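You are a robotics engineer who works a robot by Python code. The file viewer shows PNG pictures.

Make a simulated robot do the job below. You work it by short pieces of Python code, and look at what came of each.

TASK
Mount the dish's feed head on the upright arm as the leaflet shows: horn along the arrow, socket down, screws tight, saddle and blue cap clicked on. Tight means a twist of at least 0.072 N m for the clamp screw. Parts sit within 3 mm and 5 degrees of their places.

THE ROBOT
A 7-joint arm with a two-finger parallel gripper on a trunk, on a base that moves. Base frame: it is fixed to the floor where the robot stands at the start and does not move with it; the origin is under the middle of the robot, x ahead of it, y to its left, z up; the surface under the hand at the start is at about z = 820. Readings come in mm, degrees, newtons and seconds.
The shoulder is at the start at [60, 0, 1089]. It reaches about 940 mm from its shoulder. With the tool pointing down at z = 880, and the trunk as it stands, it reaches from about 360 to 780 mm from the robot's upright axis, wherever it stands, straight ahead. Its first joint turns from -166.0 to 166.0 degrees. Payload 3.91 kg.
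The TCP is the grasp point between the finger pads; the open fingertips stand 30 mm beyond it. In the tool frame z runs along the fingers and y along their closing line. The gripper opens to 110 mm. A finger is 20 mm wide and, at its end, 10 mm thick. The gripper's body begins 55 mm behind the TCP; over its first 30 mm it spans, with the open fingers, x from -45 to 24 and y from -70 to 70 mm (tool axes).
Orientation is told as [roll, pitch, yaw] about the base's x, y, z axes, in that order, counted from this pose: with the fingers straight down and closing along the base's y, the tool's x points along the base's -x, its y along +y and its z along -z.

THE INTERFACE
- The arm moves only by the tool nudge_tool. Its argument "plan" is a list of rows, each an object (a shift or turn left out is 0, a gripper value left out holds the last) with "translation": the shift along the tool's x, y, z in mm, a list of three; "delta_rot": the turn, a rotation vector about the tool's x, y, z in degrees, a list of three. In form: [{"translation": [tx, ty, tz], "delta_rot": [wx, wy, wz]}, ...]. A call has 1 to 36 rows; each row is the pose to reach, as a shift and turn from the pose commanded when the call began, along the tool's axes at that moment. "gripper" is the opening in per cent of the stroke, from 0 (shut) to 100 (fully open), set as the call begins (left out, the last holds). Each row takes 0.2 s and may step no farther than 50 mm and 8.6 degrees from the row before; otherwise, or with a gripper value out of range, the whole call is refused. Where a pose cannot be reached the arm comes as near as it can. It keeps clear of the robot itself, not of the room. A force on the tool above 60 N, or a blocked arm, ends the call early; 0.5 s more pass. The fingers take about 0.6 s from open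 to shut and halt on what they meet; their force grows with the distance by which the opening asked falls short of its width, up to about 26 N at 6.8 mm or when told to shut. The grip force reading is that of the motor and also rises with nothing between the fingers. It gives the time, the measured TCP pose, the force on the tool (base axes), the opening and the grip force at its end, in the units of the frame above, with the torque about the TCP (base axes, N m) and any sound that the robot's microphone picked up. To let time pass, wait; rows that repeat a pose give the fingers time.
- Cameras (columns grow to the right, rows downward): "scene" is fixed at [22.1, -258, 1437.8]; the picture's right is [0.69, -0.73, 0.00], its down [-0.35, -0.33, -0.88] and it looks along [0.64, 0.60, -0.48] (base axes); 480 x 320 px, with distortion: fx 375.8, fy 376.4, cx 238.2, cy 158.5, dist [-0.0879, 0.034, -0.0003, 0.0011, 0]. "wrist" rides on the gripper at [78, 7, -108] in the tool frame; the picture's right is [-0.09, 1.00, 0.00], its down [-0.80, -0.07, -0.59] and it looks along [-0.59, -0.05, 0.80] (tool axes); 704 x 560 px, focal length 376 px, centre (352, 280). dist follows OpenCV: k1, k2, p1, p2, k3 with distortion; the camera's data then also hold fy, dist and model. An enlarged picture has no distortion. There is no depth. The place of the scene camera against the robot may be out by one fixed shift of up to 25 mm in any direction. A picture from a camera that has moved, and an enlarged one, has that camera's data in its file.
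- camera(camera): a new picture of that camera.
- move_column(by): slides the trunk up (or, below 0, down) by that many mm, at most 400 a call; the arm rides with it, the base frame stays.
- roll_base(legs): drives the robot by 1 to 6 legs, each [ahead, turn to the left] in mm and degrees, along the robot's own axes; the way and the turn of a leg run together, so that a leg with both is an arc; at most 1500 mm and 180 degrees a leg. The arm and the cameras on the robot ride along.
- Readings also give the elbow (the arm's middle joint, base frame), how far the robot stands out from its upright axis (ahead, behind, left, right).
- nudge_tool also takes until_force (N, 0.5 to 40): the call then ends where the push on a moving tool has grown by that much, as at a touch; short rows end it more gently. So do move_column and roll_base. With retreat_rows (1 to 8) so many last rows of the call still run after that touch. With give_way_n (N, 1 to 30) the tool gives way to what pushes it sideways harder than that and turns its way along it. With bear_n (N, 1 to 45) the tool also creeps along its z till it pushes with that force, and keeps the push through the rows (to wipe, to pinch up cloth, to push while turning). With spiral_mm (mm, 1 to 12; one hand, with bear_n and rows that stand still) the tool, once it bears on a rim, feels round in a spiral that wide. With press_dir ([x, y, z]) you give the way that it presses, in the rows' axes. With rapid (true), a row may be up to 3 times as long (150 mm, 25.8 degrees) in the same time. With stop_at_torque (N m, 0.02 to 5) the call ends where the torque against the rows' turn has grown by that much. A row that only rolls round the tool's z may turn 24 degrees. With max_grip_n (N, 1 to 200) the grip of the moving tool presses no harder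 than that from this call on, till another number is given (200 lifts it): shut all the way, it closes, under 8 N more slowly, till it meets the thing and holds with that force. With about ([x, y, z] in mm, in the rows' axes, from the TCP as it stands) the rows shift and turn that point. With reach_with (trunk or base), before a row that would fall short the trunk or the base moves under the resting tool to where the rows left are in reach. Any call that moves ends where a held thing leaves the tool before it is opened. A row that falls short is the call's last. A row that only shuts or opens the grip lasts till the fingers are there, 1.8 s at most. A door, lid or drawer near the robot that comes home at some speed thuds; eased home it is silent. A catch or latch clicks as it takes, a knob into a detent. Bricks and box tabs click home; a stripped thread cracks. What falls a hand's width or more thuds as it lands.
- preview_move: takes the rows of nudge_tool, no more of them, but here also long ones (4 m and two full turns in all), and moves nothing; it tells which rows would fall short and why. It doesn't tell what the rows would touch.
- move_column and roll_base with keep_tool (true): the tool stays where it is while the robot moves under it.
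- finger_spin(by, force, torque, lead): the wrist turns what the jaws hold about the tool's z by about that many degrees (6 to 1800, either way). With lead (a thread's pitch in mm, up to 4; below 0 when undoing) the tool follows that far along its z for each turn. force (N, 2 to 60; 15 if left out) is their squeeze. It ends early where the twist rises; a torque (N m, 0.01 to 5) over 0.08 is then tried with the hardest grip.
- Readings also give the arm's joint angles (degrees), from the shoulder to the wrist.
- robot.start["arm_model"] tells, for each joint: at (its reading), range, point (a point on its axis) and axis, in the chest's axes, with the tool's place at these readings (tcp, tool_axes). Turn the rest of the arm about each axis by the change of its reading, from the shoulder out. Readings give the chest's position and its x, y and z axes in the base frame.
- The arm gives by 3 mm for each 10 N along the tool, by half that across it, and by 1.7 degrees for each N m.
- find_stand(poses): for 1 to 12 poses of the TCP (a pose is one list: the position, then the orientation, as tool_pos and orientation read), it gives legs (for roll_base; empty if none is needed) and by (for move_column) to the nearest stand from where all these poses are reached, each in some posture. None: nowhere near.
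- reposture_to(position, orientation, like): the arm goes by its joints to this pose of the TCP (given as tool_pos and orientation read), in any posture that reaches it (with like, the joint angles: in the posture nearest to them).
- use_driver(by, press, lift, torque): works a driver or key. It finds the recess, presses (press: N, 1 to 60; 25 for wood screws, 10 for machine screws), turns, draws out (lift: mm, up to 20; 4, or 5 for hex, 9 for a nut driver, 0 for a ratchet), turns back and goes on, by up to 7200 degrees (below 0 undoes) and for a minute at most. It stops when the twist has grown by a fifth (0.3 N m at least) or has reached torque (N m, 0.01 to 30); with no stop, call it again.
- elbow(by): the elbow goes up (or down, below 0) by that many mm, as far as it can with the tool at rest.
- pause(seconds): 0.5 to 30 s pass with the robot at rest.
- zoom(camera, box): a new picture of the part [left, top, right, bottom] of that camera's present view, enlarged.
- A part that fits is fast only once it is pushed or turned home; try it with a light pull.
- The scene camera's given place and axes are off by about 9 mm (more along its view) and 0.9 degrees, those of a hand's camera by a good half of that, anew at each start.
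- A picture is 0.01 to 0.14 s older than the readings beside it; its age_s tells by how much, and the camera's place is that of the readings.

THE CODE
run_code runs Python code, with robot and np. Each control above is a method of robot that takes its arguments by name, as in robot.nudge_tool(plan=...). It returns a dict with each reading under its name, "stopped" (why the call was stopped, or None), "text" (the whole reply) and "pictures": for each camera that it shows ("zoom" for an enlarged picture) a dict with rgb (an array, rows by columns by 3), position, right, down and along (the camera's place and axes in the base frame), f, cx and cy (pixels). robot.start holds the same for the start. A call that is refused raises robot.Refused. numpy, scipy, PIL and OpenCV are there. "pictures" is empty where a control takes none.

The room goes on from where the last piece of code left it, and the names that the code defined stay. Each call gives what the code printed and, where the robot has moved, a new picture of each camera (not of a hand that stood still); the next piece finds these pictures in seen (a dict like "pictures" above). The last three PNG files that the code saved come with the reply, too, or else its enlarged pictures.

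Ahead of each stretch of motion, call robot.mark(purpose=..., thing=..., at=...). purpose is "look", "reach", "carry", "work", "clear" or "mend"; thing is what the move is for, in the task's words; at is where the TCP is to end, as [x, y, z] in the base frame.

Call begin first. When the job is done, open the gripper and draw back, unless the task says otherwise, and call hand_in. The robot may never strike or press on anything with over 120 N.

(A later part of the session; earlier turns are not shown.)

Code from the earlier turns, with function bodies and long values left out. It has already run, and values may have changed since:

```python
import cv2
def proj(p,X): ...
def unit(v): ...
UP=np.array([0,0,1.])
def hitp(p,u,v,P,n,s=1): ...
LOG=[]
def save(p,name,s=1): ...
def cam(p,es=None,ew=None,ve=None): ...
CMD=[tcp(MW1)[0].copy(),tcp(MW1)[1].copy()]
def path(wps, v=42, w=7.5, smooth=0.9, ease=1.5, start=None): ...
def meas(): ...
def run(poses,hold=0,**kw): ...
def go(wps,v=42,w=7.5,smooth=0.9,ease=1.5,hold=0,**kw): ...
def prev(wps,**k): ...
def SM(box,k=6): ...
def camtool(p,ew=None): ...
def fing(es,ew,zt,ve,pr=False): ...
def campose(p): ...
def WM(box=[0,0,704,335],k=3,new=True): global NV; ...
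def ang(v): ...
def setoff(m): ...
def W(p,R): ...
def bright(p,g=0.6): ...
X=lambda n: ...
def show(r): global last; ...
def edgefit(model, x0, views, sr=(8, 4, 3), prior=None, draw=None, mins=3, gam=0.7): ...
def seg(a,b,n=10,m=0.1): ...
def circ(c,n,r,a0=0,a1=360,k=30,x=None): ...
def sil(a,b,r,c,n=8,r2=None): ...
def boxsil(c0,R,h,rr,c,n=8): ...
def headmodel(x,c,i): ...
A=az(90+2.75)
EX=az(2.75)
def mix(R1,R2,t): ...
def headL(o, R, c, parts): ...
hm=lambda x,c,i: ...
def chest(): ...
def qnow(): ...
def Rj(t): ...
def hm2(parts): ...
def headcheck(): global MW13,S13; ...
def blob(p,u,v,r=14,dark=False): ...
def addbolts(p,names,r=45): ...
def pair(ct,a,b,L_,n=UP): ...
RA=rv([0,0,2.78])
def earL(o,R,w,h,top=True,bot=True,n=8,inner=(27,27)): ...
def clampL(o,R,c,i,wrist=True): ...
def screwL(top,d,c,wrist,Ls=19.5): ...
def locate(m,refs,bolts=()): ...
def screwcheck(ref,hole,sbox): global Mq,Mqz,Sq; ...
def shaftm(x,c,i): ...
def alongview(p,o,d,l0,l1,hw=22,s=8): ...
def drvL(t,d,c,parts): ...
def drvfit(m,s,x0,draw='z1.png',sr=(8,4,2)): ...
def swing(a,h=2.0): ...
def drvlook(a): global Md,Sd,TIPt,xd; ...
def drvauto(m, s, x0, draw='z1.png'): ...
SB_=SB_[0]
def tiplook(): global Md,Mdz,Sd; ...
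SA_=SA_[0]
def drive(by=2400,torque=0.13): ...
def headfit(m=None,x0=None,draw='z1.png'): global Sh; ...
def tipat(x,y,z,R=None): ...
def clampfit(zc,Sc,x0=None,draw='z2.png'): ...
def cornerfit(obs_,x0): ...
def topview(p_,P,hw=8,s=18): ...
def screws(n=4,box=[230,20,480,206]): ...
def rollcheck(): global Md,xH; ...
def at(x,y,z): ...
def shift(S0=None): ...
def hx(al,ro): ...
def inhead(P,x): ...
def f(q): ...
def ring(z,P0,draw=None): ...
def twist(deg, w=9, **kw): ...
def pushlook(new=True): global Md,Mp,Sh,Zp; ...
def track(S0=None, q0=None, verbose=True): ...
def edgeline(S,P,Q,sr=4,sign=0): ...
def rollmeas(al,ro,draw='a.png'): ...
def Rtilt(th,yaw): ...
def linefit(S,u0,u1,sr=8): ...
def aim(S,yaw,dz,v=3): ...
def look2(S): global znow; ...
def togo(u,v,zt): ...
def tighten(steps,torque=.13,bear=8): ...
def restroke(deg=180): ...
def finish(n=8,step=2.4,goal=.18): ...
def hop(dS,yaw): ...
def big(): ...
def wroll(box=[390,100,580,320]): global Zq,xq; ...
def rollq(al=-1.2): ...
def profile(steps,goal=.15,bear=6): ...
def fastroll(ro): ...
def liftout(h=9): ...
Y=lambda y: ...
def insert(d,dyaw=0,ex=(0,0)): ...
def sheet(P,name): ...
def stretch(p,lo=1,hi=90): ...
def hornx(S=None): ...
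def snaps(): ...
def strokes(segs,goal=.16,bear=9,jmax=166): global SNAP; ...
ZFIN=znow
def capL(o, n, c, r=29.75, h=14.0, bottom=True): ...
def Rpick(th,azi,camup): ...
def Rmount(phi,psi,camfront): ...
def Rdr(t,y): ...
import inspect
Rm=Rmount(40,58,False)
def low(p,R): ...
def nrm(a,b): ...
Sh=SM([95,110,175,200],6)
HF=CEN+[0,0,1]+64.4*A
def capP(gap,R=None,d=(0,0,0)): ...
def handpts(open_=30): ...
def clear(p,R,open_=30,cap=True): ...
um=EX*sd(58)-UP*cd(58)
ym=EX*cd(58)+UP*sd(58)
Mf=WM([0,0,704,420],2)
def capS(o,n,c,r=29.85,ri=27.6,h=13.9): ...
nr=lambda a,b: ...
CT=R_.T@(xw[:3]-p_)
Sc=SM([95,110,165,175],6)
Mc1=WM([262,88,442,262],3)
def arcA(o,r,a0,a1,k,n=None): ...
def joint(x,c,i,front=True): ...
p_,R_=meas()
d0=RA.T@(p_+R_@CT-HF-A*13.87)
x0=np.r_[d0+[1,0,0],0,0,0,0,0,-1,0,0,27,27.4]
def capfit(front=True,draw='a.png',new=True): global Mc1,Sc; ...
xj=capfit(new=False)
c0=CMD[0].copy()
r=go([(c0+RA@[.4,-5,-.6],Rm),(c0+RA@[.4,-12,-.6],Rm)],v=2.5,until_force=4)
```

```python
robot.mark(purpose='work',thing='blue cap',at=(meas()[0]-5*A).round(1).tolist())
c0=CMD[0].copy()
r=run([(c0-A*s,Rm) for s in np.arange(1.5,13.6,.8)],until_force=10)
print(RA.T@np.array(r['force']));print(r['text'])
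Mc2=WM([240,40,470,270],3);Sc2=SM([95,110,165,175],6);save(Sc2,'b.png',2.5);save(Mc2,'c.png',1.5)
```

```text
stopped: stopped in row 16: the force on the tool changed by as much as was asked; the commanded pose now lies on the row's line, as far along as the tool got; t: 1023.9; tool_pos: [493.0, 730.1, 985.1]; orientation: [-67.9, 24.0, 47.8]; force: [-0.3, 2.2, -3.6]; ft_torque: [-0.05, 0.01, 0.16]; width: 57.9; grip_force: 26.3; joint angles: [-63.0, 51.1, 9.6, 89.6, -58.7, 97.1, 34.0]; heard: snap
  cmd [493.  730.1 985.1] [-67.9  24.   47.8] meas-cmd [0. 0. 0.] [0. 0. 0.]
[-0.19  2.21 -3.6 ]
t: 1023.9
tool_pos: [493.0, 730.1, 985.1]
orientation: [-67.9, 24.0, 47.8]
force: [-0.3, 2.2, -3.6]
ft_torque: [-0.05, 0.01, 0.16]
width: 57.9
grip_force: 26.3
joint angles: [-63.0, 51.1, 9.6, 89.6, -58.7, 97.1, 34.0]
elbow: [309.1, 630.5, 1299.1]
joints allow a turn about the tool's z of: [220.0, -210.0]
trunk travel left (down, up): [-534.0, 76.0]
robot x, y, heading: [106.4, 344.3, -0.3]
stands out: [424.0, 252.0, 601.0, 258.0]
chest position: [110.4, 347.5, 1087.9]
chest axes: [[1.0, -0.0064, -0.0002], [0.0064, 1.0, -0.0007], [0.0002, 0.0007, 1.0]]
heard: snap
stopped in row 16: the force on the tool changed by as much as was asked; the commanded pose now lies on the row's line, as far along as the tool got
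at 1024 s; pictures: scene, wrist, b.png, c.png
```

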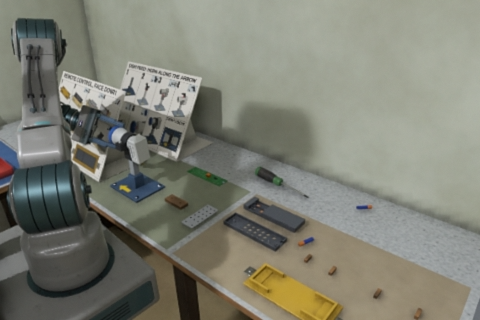

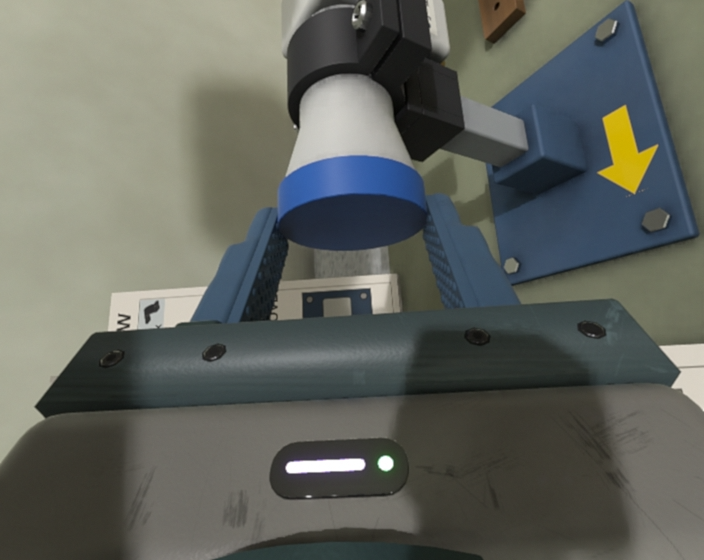

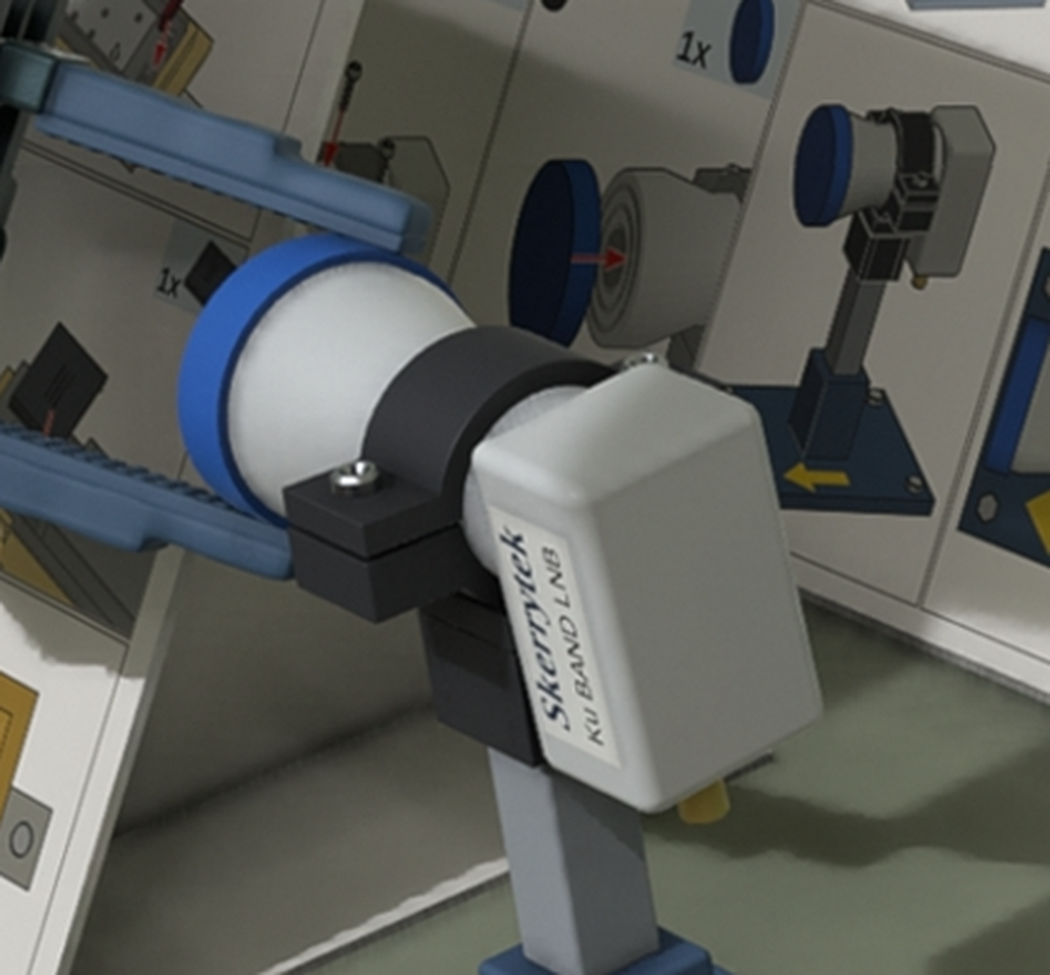

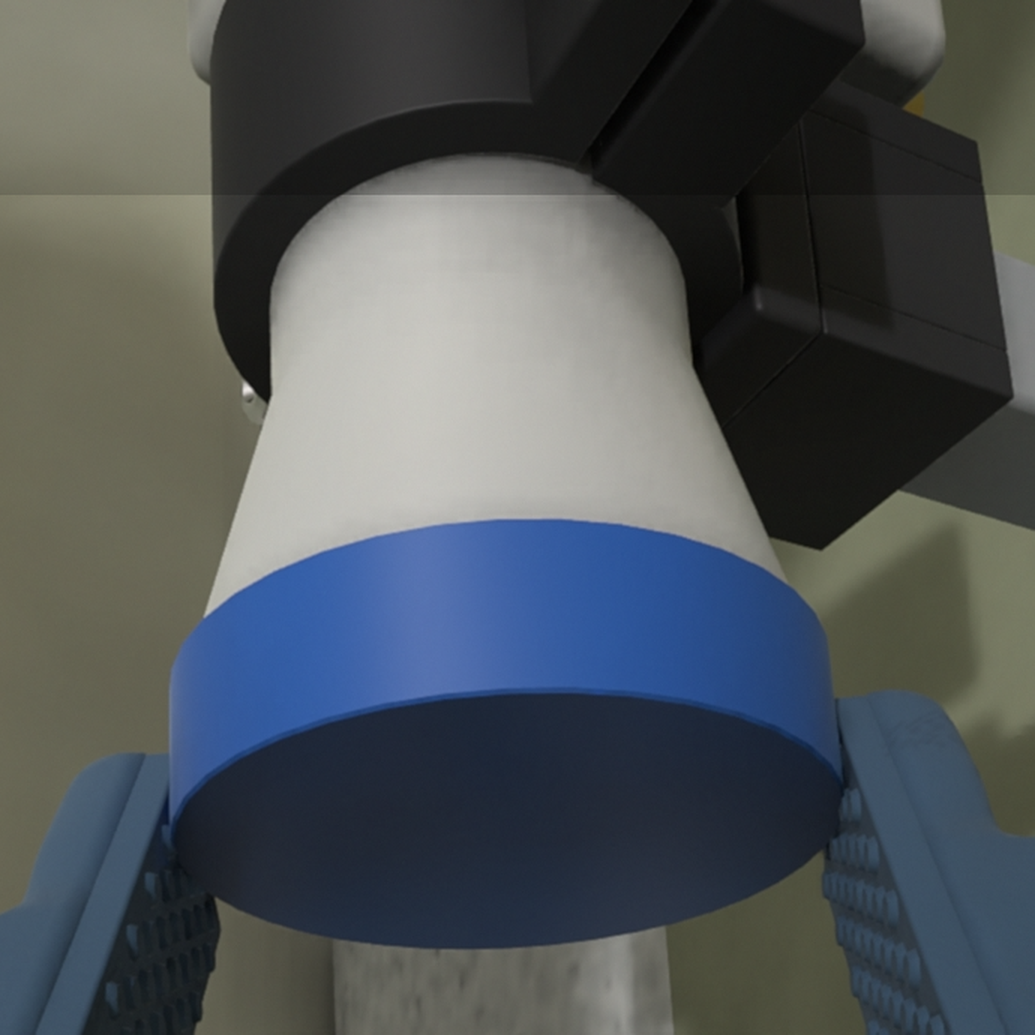

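```python
print([(i,l['t'],l['heard']) for i,l in enumerate(LOG) if 'heard' in l])
def crop(S,P,r=16,k=12):
    u=proj(cam(S),np.array([P]))[0];M=np.array([[1/k,0,u[0]-r],[0,1/k,u[1]-r]]);return cv2.warpAffine(bright(S,.7),M,(2*r*k,2*r*k),flags=cv2.INTER_CUBIC|cv2.WARP_INVERSE_MAP)
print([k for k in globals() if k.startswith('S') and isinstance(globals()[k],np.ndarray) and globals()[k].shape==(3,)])
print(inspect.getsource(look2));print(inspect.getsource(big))
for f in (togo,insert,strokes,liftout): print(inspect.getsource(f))
PA=at(-29,0,993);PB=at(29,0,993)
save(np.concatenate([np.concatenate([crop(S,P,20,10) for S in (Sh,Sc,Sc2)],1) for P in (PA,PB)],0),'a.png')
rollmeas(0,-4,'b.png')
```

```text
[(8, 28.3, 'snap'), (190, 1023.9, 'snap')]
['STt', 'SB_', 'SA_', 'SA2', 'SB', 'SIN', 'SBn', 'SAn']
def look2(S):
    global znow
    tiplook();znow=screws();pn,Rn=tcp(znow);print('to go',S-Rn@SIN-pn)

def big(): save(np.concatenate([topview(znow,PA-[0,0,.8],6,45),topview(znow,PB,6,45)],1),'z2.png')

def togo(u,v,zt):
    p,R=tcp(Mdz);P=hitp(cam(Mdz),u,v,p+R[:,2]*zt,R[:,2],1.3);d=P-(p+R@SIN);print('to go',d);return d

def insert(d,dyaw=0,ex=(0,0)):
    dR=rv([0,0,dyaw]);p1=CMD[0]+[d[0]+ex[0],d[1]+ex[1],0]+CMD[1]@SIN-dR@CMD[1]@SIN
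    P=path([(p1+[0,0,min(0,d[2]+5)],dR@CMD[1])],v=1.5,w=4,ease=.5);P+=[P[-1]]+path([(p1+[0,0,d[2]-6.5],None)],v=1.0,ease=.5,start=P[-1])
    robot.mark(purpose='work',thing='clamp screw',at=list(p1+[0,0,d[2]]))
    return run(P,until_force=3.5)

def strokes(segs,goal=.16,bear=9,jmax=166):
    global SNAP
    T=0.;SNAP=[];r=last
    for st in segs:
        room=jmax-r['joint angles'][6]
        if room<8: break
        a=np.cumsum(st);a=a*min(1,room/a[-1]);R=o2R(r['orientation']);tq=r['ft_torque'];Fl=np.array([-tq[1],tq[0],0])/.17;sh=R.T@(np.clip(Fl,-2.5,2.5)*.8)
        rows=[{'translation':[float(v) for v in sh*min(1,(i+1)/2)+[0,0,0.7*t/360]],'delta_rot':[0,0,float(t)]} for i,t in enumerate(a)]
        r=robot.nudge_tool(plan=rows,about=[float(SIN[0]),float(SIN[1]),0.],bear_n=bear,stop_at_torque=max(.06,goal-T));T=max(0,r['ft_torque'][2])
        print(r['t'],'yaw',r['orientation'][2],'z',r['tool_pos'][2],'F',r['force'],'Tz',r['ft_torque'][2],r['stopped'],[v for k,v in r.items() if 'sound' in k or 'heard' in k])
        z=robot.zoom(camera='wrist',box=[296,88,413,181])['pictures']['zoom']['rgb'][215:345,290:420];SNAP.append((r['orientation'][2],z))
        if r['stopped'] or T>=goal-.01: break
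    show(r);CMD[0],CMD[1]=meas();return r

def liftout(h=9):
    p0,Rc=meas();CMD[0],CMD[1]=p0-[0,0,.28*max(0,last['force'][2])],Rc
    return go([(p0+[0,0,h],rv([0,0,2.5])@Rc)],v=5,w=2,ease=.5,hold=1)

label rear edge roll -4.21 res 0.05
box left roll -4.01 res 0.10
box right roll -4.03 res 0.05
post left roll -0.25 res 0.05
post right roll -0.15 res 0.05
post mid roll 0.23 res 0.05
at 1027 s; pictures: a.png, b.png
```

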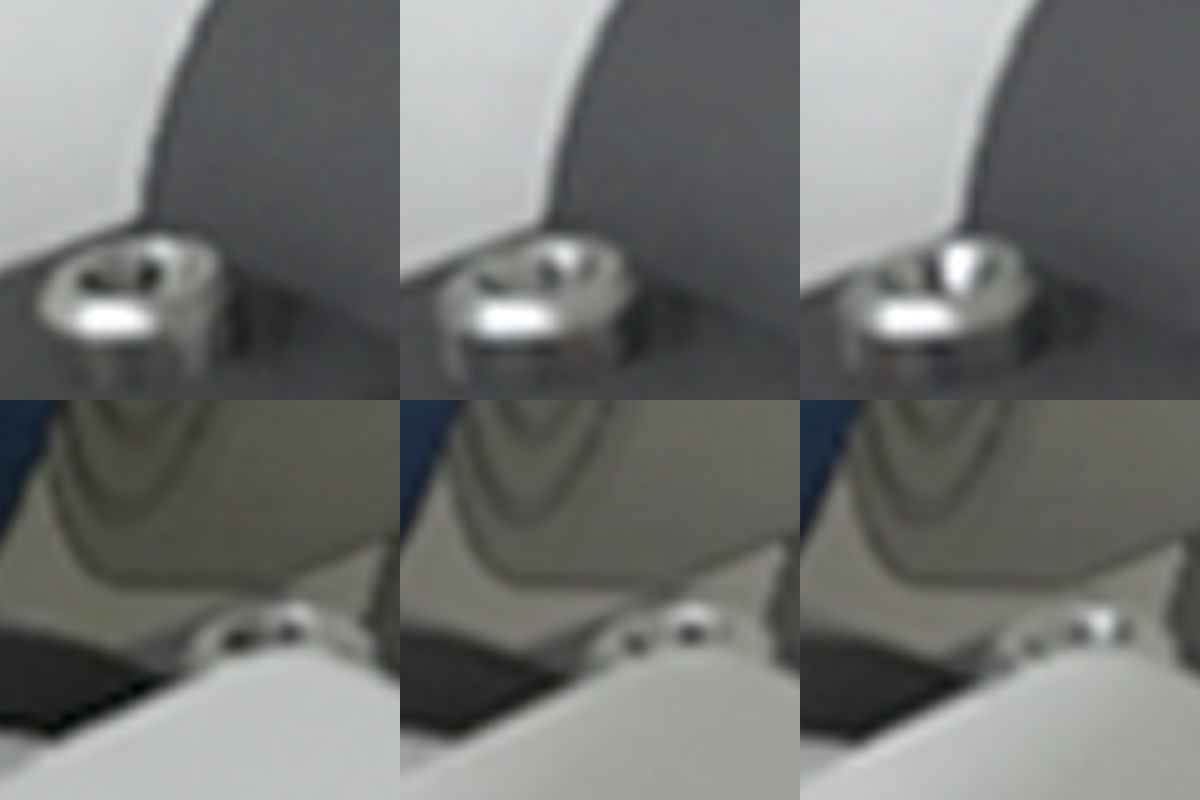

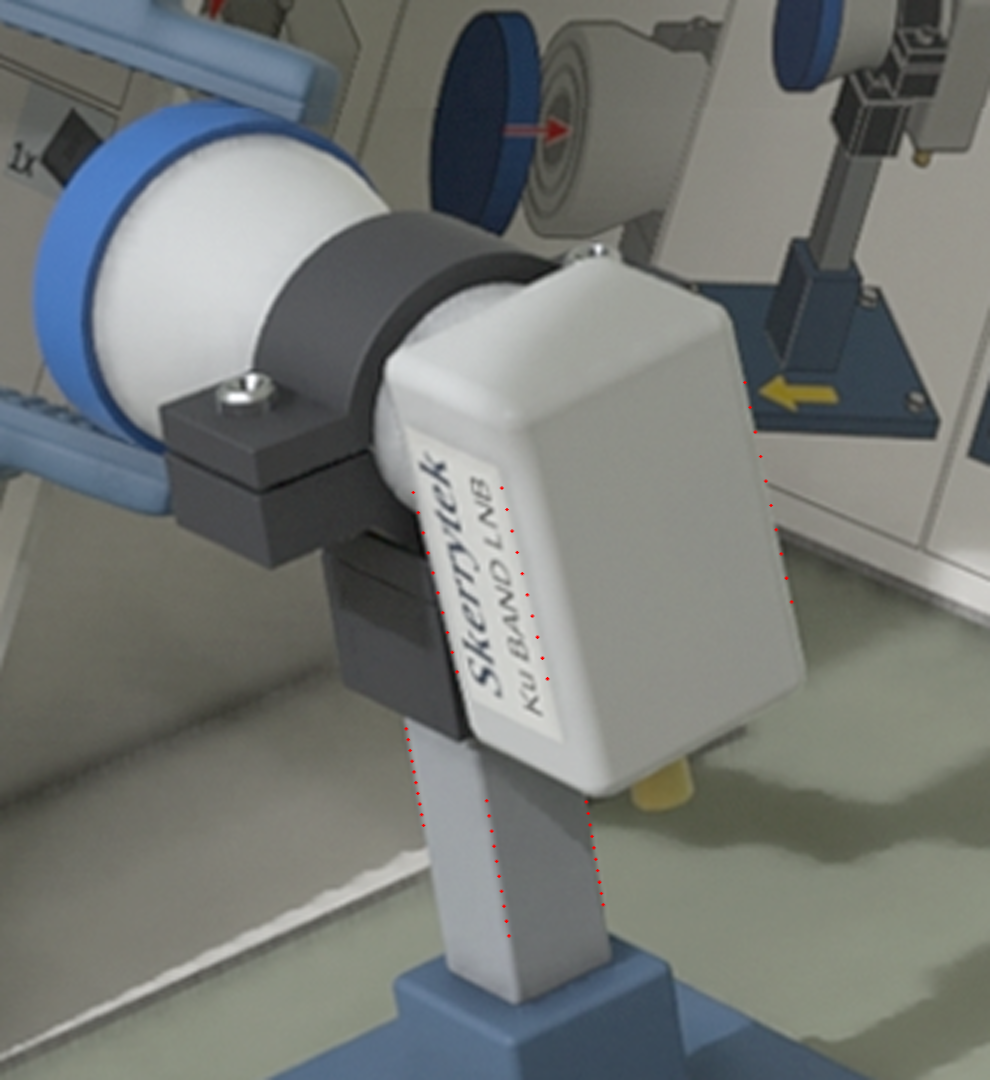

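```python
c0=CMD[0].copy();Rc=CMD[1].copy();p0=meas()[0]
r=run([(c0+A*s-UP*min(1,s/3),Rc) for s in np.arange(1.5,8.1,1.1)],until_force=5)
F=RA.T@np.array(r['force']);d=RA.T@(meas()[0]-p0);print('F',F,'moved',d)
if d[1]<2.5:
    robot.mark(purpose='clear',thing='blue cap',at=[470,790,1090])
    r=run([(CMD[0],CMD[1])],hold=1,gripper=72)
Sc3=SM([95,110,165,175],6);save(Sc3,'b.png',2.5)
Z3=WM([300,0,420,60],6);save(Z3,'a.png',2)
for k in ['STt','SB_','SA_','SA2','SB','SBn','SAn']: print(k,globals()[k])
```

```text
stopped: stopped in row 1: the force on the tool changed by as much as was asked; the commanded pose now lies on the row's line, as far along as the tool got; t: 1030.2; tool_pos: [493.1, 730.0, 985.1]; orientation: [-67.8, 24.3, 47.8]; force: [-2.1, -0.1, -4.6]; ft_torque: [0.0, 0.07, 0.01]; width: 58.2; grip_force: 26.1; joint angles: [-62.9, 51.2, 9.6, 89.3, -58.6, 97.2, 33.6]
  cmd [493.1 730.  985.1] [-67.8  24.3  47.8] meas-cmd [0. 0. 0.] [0. 0. 0.]
F [-2.1  0.  -4.6] moved [ 0.1 -0.1  0. ]
stopped: None; t: 1031.1; tool_pos: [493.7, 729.7, 986.1]; orientation: [-67.8, 23.8, 47.7]; force: [-0.3, 0.5, 0.1]; mean force: [-0.49, 0.08, -1.03]; ft_torque: [-0.02, 0.01, -0.02]; width: 78.9; grip_force: 0.1; joint angles: [-63.0, 51.0, 9.6, 89.4, -58.6, 97.1, 34.0]
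  cmd [493.1 730.  985.1] [-67.8  24.3  47.8] meas-cmd [ 0.6 -0.3  1. ] [ 0.37 -0.34 -0.1 ]
STt [-2.76  0.54 41.92]
SB_ [539.88 647.72 993.37]
SA_ [474.1  644.34 993.12]
SA2 [474.1  644.34 991.4 ]
SB [539.88 647.72 989.2 ]
SBn [539.88 648.22 989.8 ]
SAn [474.1  644.74 989.5 ]
at 1031 s; pictures: scene, wrist, b.png, a.png
```

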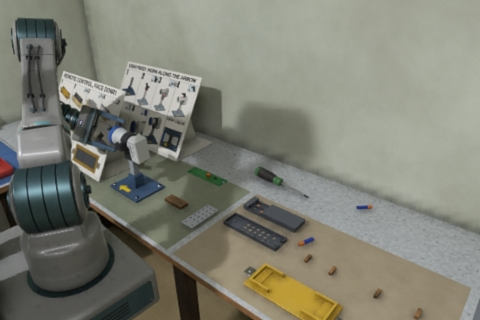

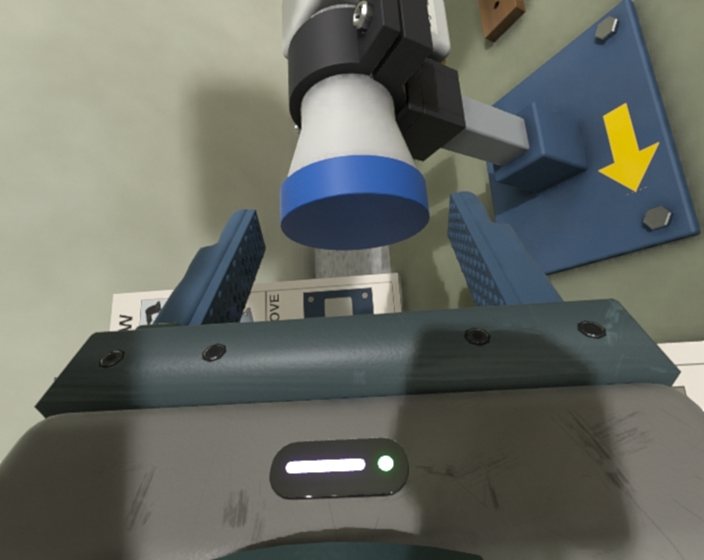

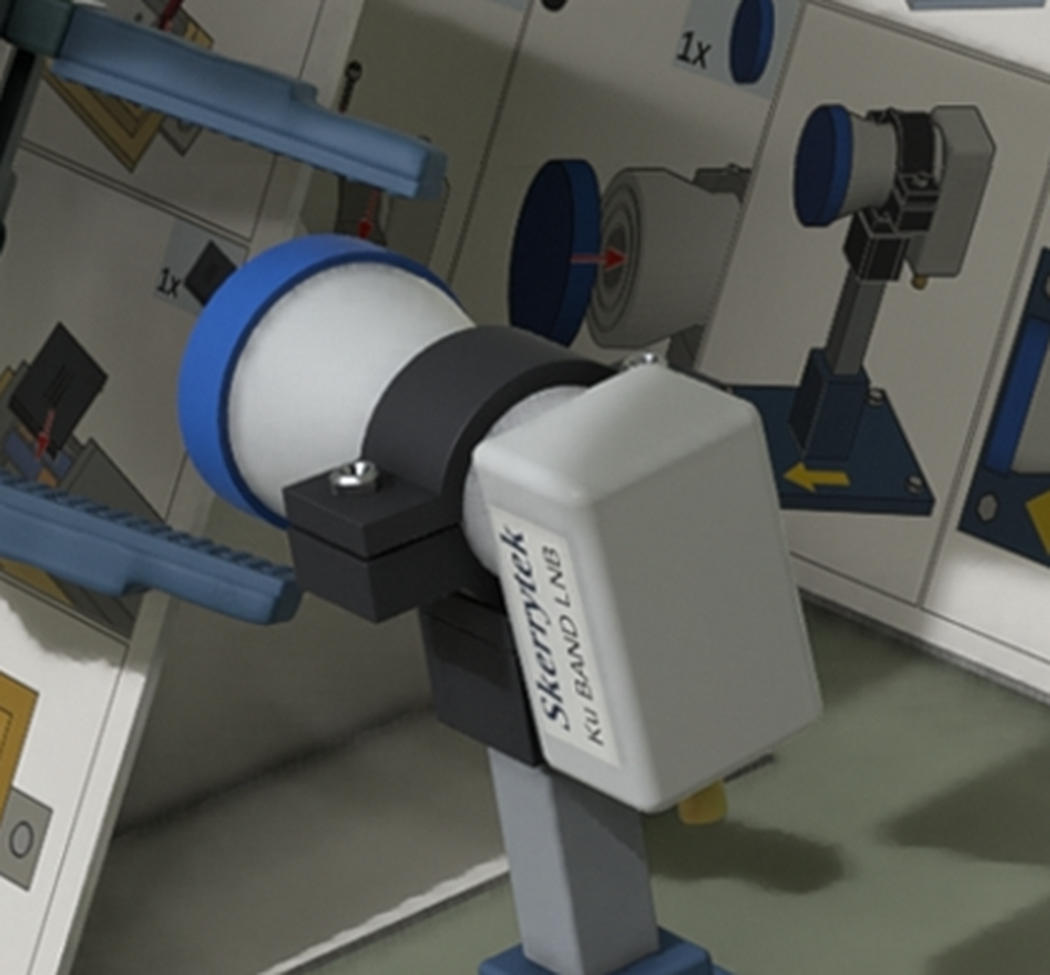

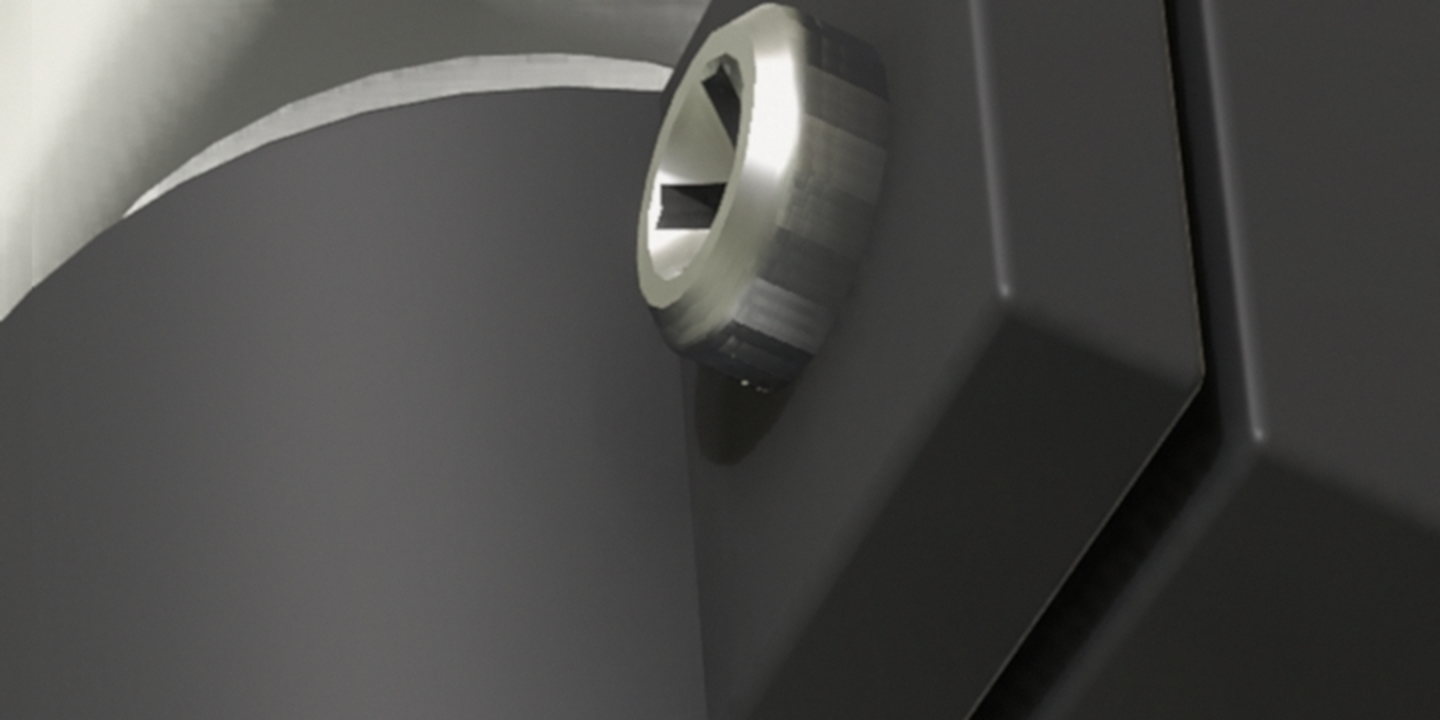

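```python
PA=SA_.copy();PB=SB_.copy()
cZ=cam(Z3);print(hitp(cZ,697/2,165/2,SA_,UP))
QA=hitp(cZ,697/2,165/2,SA_,UP)
cF=cam(Mf);QA0=hitp(cF,999,73,SA_,UP);QB0=hitp(cF,836,240,SB_,UP);print(QA0,QB0)
save(np.concatenate([topview(Mf,QA0,6,35),topview(Z3,QA,6,35),topview(Mf,QB0,6,35)],1),'a.png')
save(np.concatenate([topview(ZFIN,PA-[0,0,.8],7,40),topview(ZFIN,PB,7,40)],1),'b.png')
```

```text
[468.33 650.12 993.12]
[470.79 647.91 993.12] [533.4  652.79 993.37]
at 1031 s; pictures: a.png, b.png
```

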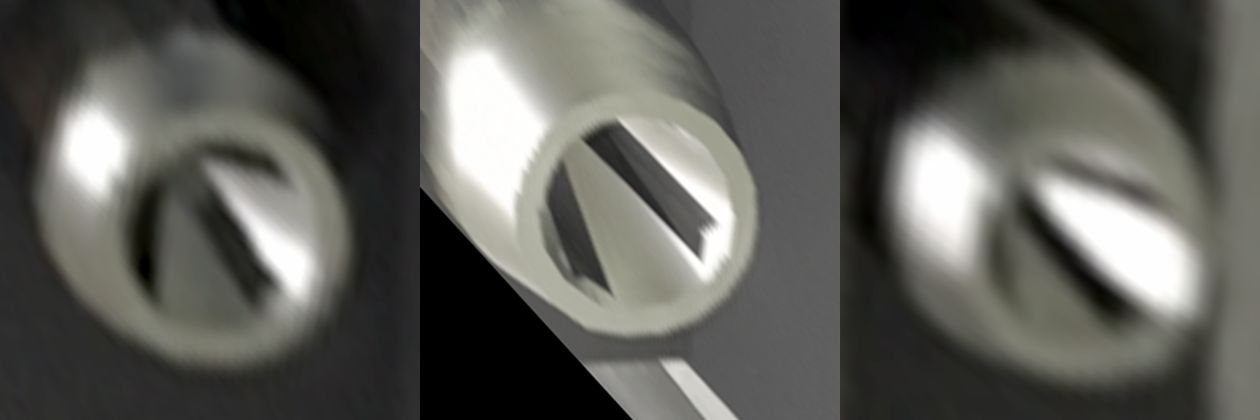

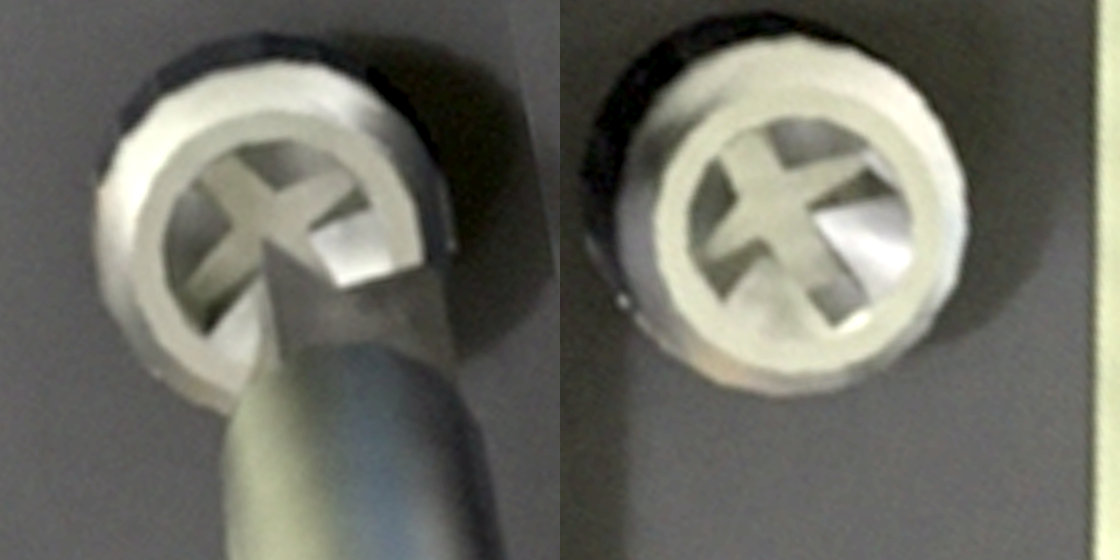

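```python
import linecache
for i in range(44,62):
    l=LOG[i];print(i,l['t'],l['tool_pos'],l['orientation'],l['width'],l['force'],l['ft_torque'],l['joint angles'])
print()
for i in range(150,184):
    l=LOG[i];print(i,l['t'],l['tool_pos'],l['orientation'],l['force'],l['ft_torque'],str(l['stopped'])[:40])
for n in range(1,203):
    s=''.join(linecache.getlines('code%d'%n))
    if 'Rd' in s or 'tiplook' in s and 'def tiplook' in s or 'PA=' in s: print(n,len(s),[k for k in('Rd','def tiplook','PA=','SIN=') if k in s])
```

```text
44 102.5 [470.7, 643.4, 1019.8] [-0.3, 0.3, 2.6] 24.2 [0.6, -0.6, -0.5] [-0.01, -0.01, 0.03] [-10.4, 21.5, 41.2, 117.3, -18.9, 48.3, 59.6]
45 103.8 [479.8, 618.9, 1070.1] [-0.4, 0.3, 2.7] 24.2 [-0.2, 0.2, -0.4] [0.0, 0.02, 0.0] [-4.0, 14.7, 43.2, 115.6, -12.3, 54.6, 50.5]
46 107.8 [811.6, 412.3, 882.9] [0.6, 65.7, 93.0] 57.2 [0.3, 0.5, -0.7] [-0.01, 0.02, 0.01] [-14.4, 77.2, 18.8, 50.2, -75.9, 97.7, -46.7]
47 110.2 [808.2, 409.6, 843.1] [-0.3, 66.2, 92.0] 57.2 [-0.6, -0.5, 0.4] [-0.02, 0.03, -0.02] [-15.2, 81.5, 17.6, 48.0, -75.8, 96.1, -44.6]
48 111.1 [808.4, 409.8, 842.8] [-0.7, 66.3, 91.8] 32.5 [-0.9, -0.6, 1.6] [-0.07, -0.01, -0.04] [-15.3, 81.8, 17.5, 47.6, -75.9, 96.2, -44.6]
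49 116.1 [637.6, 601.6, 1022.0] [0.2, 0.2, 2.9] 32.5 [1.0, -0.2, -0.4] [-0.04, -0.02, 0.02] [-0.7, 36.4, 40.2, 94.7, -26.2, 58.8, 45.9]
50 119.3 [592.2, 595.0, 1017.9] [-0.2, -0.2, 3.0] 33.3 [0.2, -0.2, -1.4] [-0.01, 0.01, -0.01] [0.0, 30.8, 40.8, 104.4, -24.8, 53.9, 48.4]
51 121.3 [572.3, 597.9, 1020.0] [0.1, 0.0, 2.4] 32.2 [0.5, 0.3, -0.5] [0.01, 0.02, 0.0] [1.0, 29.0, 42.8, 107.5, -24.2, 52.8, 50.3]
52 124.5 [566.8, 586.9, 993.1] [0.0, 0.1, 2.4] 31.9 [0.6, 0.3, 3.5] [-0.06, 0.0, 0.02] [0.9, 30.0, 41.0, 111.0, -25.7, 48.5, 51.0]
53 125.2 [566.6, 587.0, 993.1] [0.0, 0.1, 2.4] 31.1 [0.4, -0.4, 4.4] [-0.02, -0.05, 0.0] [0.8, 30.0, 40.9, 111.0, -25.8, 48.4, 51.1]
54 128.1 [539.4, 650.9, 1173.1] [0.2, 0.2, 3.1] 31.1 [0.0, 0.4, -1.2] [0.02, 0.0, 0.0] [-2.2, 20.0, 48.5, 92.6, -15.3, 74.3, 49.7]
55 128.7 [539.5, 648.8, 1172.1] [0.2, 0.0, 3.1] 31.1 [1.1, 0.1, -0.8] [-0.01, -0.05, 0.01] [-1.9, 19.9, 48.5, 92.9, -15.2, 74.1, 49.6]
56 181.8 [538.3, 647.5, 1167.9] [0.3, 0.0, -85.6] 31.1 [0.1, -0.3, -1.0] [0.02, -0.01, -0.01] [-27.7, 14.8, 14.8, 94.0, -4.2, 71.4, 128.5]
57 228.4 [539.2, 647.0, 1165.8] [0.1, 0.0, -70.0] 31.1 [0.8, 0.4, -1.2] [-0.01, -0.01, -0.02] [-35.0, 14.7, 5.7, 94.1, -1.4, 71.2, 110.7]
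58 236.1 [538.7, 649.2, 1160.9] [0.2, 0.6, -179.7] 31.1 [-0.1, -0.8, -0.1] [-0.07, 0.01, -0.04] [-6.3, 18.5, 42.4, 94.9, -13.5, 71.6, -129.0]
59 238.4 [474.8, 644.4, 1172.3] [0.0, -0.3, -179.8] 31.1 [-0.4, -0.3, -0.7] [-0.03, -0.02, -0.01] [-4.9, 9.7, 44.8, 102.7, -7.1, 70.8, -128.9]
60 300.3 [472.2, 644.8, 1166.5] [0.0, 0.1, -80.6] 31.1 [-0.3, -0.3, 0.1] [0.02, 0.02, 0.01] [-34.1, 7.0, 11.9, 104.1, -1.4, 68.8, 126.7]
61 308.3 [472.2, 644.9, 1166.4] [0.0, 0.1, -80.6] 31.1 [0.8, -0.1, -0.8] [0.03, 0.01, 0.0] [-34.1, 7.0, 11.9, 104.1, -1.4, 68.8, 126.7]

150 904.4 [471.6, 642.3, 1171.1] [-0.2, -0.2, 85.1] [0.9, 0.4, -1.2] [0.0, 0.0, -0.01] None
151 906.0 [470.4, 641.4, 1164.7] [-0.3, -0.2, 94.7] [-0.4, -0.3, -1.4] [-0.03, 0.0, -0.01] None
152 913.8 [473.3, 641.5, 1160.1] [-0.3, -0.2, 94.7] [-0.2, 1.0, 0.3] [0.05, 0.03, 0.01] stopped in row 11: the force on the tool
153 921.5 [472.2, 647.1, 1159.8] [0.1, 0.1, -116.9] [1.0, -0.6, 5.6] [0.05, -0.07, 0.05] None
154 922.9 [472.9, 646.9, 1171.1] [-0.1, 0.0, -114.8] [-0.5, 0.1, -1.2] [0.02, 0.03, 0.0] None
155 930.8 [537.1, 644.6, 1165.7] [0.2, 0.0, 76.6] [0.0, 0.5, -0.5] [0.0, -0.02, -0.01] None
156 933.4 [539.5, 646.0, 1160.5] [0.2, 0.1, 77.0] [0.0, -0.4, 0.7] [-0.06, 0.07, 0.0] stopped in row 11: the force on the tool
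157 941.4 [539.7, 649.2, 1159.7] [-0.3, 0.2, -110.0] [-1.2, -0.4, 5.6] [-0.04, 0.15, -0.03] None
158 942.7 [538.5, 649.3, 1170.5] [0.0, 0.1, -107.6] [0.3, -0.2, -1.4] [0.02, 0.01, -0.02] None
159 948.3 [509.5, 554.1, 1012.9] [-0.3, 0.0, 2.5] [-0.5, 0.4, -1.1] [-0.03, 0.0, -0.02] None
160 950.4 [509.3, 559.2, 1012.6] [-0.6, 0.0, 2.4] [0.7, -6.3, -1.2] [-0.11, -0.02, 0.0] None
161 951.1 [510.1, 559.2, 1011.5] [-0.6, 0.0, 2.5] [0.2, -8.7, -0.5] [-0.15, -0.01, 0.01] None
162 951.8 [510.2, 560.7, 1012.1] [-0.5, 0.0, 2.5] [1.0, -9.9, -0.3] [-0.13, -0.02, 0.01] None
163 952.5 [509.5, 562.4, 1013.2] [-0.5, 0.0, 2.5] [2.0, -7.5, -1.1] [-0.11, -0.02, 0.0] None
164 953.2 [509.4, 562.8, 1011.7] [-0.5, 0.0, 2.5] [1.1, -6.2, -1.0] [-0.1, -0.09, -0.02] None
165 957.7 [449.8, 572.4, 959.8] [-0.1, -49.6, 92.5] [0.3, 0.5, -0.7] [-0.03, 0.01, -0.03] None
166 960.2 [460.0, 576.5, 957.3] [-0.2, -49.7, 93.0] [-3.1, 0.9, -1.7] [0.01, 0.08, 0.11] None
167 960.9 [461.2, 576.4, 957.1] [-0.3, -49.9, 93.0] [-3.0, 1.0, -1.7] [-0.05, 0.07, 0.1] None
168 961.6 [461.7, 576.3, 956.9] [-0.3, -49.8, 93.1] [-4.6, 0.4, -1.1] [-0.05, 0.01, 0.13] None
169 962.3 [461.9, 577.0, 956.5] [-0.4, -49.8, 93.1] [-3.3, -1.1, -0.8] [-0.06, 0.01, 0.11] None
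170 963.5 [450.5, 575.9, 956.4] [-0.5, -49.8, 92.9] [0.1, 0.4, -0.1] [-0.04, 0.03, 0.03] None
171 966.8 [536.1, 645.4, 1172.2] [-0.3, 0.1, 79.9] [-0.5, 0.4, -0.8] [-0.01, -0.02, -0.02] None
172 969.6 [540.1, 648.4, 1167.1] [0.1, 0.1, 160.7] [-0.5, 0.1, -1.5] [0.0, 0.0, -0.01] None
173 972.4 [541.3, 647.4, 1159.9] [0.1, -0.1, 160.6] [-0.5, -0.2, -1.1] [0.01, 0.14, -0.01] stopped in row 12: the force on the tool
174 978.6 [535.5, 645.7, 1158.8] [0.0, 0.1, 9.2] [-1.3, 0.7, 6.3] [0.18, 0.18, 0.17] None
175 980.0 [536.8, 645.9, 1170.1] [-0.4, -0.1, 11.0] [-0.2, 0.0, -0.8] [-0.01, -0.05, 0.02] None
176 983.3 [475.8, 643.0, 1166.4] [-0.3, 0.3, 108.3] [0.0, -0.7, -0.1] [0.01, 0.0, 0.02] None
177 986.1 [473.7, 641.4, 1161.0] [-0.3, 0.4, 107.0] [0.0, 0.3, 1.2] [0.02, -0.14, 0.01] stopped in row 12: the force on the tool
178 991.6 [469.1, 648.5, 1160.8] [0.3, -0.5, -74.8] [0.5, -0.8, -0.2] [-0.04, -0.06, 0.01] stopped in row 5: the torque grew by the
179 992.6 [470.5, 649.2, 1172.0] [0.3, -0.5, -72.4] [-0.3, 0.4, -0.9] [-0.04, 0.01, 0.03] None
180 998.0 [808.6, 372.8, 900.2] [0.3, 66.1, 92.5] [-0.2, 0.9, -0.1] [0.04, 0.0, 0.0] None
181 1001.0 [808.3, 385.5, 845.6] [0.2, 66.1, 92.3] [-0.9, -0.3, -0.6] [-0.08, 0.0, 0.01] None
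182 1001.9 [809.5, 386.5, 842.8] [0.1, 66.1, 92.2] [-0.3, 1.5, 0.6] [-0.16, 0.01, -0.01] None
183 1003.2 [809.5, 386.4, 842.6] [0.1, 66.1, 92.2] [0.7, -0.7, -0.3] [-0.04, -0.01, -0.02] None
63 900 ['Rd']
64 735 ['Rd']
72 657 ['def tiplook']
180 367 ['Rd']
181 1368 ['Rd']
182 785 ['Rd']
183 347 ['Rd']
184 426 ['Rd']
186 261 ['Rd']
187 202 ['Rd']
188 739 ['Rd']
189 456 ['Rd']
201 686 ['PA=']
at 1031 s; pictures: none, as the robot has not moved
```

```python
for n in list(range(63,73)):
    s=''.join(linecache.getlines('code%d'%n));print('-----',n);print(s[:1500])
sheet(PA-[0,0,.5],'a.png');sheet(PB,'b.png')
```

```text
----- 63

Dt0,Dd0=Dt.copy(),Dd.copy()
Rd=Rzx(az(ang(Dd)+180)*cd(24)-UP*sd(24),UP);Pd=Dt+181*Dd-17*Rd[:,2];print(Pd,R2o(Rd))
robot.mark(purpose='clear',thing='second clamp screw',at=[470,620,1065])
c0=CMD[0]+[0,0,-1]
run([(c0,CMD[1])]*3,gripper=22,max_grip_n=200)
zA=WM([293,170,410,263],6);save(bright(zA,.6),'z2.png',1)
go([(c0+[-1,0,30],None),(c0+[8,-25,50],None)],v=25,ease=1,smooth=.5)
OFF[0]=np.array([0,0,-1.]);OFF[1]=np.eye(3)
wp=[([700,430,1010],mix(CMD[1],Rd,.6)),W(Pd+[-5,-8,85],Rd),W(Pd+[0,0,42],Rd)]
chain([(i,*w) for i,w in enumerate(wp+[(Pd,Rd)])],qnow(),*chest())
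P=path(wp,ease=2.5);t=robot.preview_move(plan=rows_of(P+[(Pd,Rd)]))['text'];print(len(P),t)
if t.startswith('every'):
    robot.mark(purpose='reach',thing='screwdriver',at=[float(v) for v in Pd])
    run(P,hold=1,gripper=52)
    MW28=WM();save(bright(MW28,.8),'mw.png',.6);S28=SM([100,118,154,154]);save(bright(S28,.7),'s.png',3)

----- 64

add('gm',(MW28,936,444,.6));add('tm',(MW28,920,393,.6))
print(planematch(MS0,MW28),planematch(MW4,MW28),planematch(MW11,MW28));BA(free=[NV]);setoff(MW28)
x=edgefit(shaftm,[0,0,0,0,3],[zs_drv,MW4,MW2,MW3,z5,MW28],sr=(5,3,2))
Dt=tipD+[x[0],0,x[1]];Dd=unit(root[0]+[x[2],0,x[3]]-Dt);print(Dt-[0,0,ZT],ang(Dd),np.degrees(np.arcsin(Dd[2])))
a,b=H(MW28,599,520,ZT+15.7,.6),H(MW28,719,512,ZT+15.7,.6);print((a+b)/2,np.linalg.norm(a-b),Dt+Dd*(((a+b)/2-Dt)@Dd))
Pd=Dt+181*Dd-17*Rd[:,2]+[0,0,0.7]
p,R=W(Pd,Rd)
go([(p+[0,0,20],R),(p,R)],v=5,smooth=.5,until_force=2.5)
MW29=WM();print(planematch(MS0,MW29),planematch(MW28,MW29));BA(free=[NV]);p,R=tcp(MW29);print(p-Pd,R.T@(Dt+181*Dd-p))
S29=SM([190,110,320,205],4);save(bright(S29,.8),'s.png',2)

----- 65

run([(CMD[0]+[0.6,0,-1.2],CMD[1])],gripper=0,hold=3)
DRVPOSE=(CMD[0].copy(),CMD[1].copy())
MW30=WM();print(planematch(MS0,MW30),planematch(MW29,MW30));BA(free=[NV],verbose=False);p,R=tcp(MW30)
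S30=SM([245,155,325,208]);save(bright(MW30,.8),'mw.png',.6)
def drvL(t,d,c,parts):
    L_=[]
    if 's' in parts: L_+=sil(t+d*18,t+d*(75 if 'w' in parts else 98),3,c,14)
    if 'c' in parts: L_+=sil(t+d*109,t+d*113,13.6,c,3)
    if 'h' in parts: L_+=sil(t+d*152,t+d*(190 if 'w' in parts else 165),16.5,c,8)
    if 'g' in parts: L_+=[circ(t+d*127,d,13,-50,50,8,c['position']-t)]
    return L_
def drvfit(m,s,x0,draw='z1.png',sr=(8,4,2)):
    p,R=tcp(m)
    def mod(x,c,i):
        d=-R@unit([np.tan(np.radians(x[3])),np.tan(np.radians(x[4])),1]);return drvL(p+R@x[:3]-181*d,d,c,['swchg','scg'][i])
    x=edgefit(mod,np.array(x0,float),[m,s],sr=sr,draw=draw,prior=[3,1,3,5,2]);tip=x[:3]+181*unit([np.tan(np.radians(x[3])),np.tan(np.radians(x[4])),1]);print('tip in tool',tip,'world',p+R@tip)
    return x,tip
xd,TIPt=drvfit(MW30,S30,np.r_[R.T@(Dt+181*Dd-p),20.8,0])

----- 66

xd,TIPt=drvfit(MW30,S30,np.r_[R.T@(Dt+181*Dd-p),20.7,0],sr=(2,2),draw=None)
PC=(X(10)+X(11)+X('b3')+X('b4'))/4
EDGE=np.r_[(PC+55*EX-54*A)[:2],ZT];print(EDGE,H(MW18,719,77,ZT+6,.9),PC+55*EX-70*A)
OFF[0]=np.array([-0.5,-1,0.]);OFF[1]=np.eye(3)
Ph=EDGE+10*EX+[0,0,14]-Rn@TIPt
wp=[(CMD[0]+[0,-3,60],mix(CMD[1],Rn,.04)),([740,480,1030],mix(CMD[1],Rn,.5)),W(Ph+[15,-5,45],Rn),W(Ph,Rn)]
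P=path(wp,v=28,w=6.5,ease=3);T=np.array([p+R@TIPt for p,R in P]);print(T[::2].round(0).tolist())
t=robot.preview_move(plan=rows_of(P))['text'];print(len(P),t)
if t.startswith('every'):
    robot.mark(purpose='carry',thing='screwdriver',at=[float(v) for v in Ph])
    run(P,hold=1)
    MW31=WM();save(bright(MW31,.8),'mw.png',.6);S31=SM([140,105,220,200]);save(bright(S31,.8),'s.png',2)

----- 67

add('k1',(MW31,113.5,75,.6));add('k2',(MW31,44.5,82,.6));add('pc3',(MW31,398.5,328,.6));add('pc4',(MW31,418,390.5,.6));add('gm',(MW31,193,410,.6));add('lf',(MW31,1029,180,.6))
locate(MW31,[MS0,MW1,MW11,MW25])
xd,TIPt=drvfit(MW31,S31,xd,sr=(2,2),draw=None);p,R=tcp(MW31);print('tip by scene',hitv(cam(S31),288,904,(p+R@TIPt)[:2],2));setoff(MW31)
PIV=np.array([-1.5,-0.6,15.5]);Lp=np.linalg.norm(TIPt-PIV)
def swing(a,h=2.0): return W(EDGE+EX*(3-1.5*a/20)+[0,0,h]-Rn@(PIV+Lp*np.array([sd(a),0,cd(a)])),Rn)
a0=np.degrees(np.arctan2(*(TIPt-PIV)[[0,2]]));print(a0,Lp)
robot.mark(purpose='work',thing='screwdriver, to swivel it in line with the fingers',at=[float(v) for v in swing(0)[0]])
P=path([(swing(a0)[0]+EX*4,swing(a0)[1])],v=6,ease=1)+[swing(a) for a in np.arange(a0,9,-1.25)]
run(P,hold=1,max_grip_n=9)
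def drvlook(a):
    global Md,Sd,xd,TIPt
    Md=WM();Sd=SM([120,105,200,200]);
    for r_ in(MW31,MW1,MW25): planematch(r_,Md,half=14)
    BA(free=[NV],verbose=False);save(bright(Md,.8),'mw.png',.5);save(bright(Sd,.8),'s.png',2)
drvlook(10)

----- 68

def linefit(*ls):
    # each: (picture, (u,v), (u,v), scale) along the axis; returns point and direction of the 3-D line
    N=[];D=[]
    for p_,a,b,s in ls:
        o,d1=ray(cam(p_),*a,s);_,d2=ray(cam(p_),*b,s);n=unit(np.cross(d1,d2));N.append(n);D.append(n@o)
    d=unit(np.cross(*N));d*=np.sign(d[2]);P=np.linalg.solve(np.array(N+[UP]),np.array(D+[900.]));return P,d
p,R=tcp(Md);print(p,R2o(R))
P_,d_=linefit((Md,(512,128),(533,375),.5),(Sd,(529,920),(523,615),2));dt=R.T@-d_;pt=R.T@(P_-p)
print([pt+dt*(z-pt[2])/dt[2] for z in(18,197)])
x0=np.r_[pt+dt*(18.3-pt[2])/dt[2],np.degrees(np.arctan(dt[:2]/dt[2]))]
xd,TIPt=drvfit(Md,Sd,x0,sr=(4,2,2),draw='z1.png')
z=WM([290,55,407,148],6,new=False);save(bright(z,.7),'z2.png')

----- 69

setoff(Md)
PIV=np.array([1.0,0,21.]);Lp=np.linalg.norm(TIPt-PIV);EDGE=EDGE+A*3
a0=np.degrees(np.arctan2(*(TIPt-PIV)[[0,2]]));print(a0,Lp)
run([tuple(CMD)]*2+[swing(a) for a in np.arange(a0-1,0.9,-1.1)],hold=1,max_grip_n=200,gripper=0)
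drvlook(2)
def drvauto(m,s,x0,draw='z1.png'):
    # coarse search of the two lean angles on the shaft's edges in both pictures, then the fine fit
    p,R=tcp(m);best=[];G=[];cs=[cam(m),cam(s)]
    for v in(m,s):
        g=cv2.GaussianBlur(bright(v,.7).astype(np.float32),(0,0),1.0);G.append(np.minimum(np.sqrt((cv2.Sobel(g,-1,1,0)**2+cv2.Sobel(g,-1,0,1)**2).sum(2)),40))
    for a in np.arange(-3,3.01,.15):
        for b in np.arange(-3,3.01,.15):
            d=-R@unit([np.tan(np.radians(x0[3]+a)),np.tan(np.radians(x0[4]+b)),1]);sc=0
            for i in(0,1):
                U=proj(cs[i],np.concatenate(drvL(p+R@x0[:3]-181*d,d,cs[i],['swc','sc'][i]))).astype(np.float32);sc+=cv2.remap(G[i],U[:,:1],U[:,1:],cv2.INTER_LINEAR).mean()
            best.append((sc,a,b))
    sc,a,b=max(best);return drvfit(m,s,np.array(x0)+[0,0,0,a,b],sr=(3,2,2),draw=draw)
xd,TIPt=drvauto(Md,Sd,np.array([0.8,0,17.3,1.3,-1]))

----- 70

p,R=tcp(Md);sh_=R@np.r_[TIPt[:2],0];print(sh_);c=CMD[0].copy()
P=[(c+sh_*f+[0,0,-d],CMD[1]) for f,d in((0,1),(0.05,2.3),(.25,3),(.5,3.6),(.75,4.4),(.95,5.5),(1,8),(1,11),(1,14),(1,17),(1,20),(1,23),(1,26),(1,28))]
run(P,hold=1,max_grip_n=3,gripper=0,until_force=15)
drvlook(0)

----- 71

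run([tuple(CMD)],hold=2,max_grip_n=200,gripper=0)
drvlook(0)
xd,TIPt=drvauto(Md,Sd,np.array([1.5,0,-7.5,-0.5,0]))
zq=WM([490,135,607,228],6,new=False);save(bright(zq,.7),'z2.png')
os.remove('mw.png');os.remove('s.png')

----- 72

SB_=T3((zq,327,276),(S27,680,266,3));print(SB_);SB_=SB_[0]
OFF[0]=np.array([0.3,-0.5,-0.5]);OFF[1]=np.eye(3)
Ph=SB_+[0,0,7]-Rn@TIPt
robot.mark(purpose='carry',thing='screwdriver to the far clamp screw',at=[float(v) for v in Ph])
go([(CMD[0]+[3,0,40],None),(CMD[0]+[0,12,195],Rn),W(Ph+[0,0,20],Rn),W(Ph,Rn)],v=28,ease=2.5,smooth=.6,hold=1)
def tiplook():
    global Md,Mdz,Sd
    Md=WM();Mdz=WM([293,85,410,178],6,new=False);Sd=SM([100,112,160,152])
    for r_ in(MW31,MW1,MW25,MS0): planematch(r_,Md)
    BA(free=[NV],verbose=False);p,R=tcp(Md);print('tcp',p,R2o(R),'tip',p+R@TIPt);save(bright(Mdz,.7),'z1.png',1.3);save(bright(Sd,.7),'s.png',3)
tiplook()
at 1031 s; pictures: a.png, b.png
```

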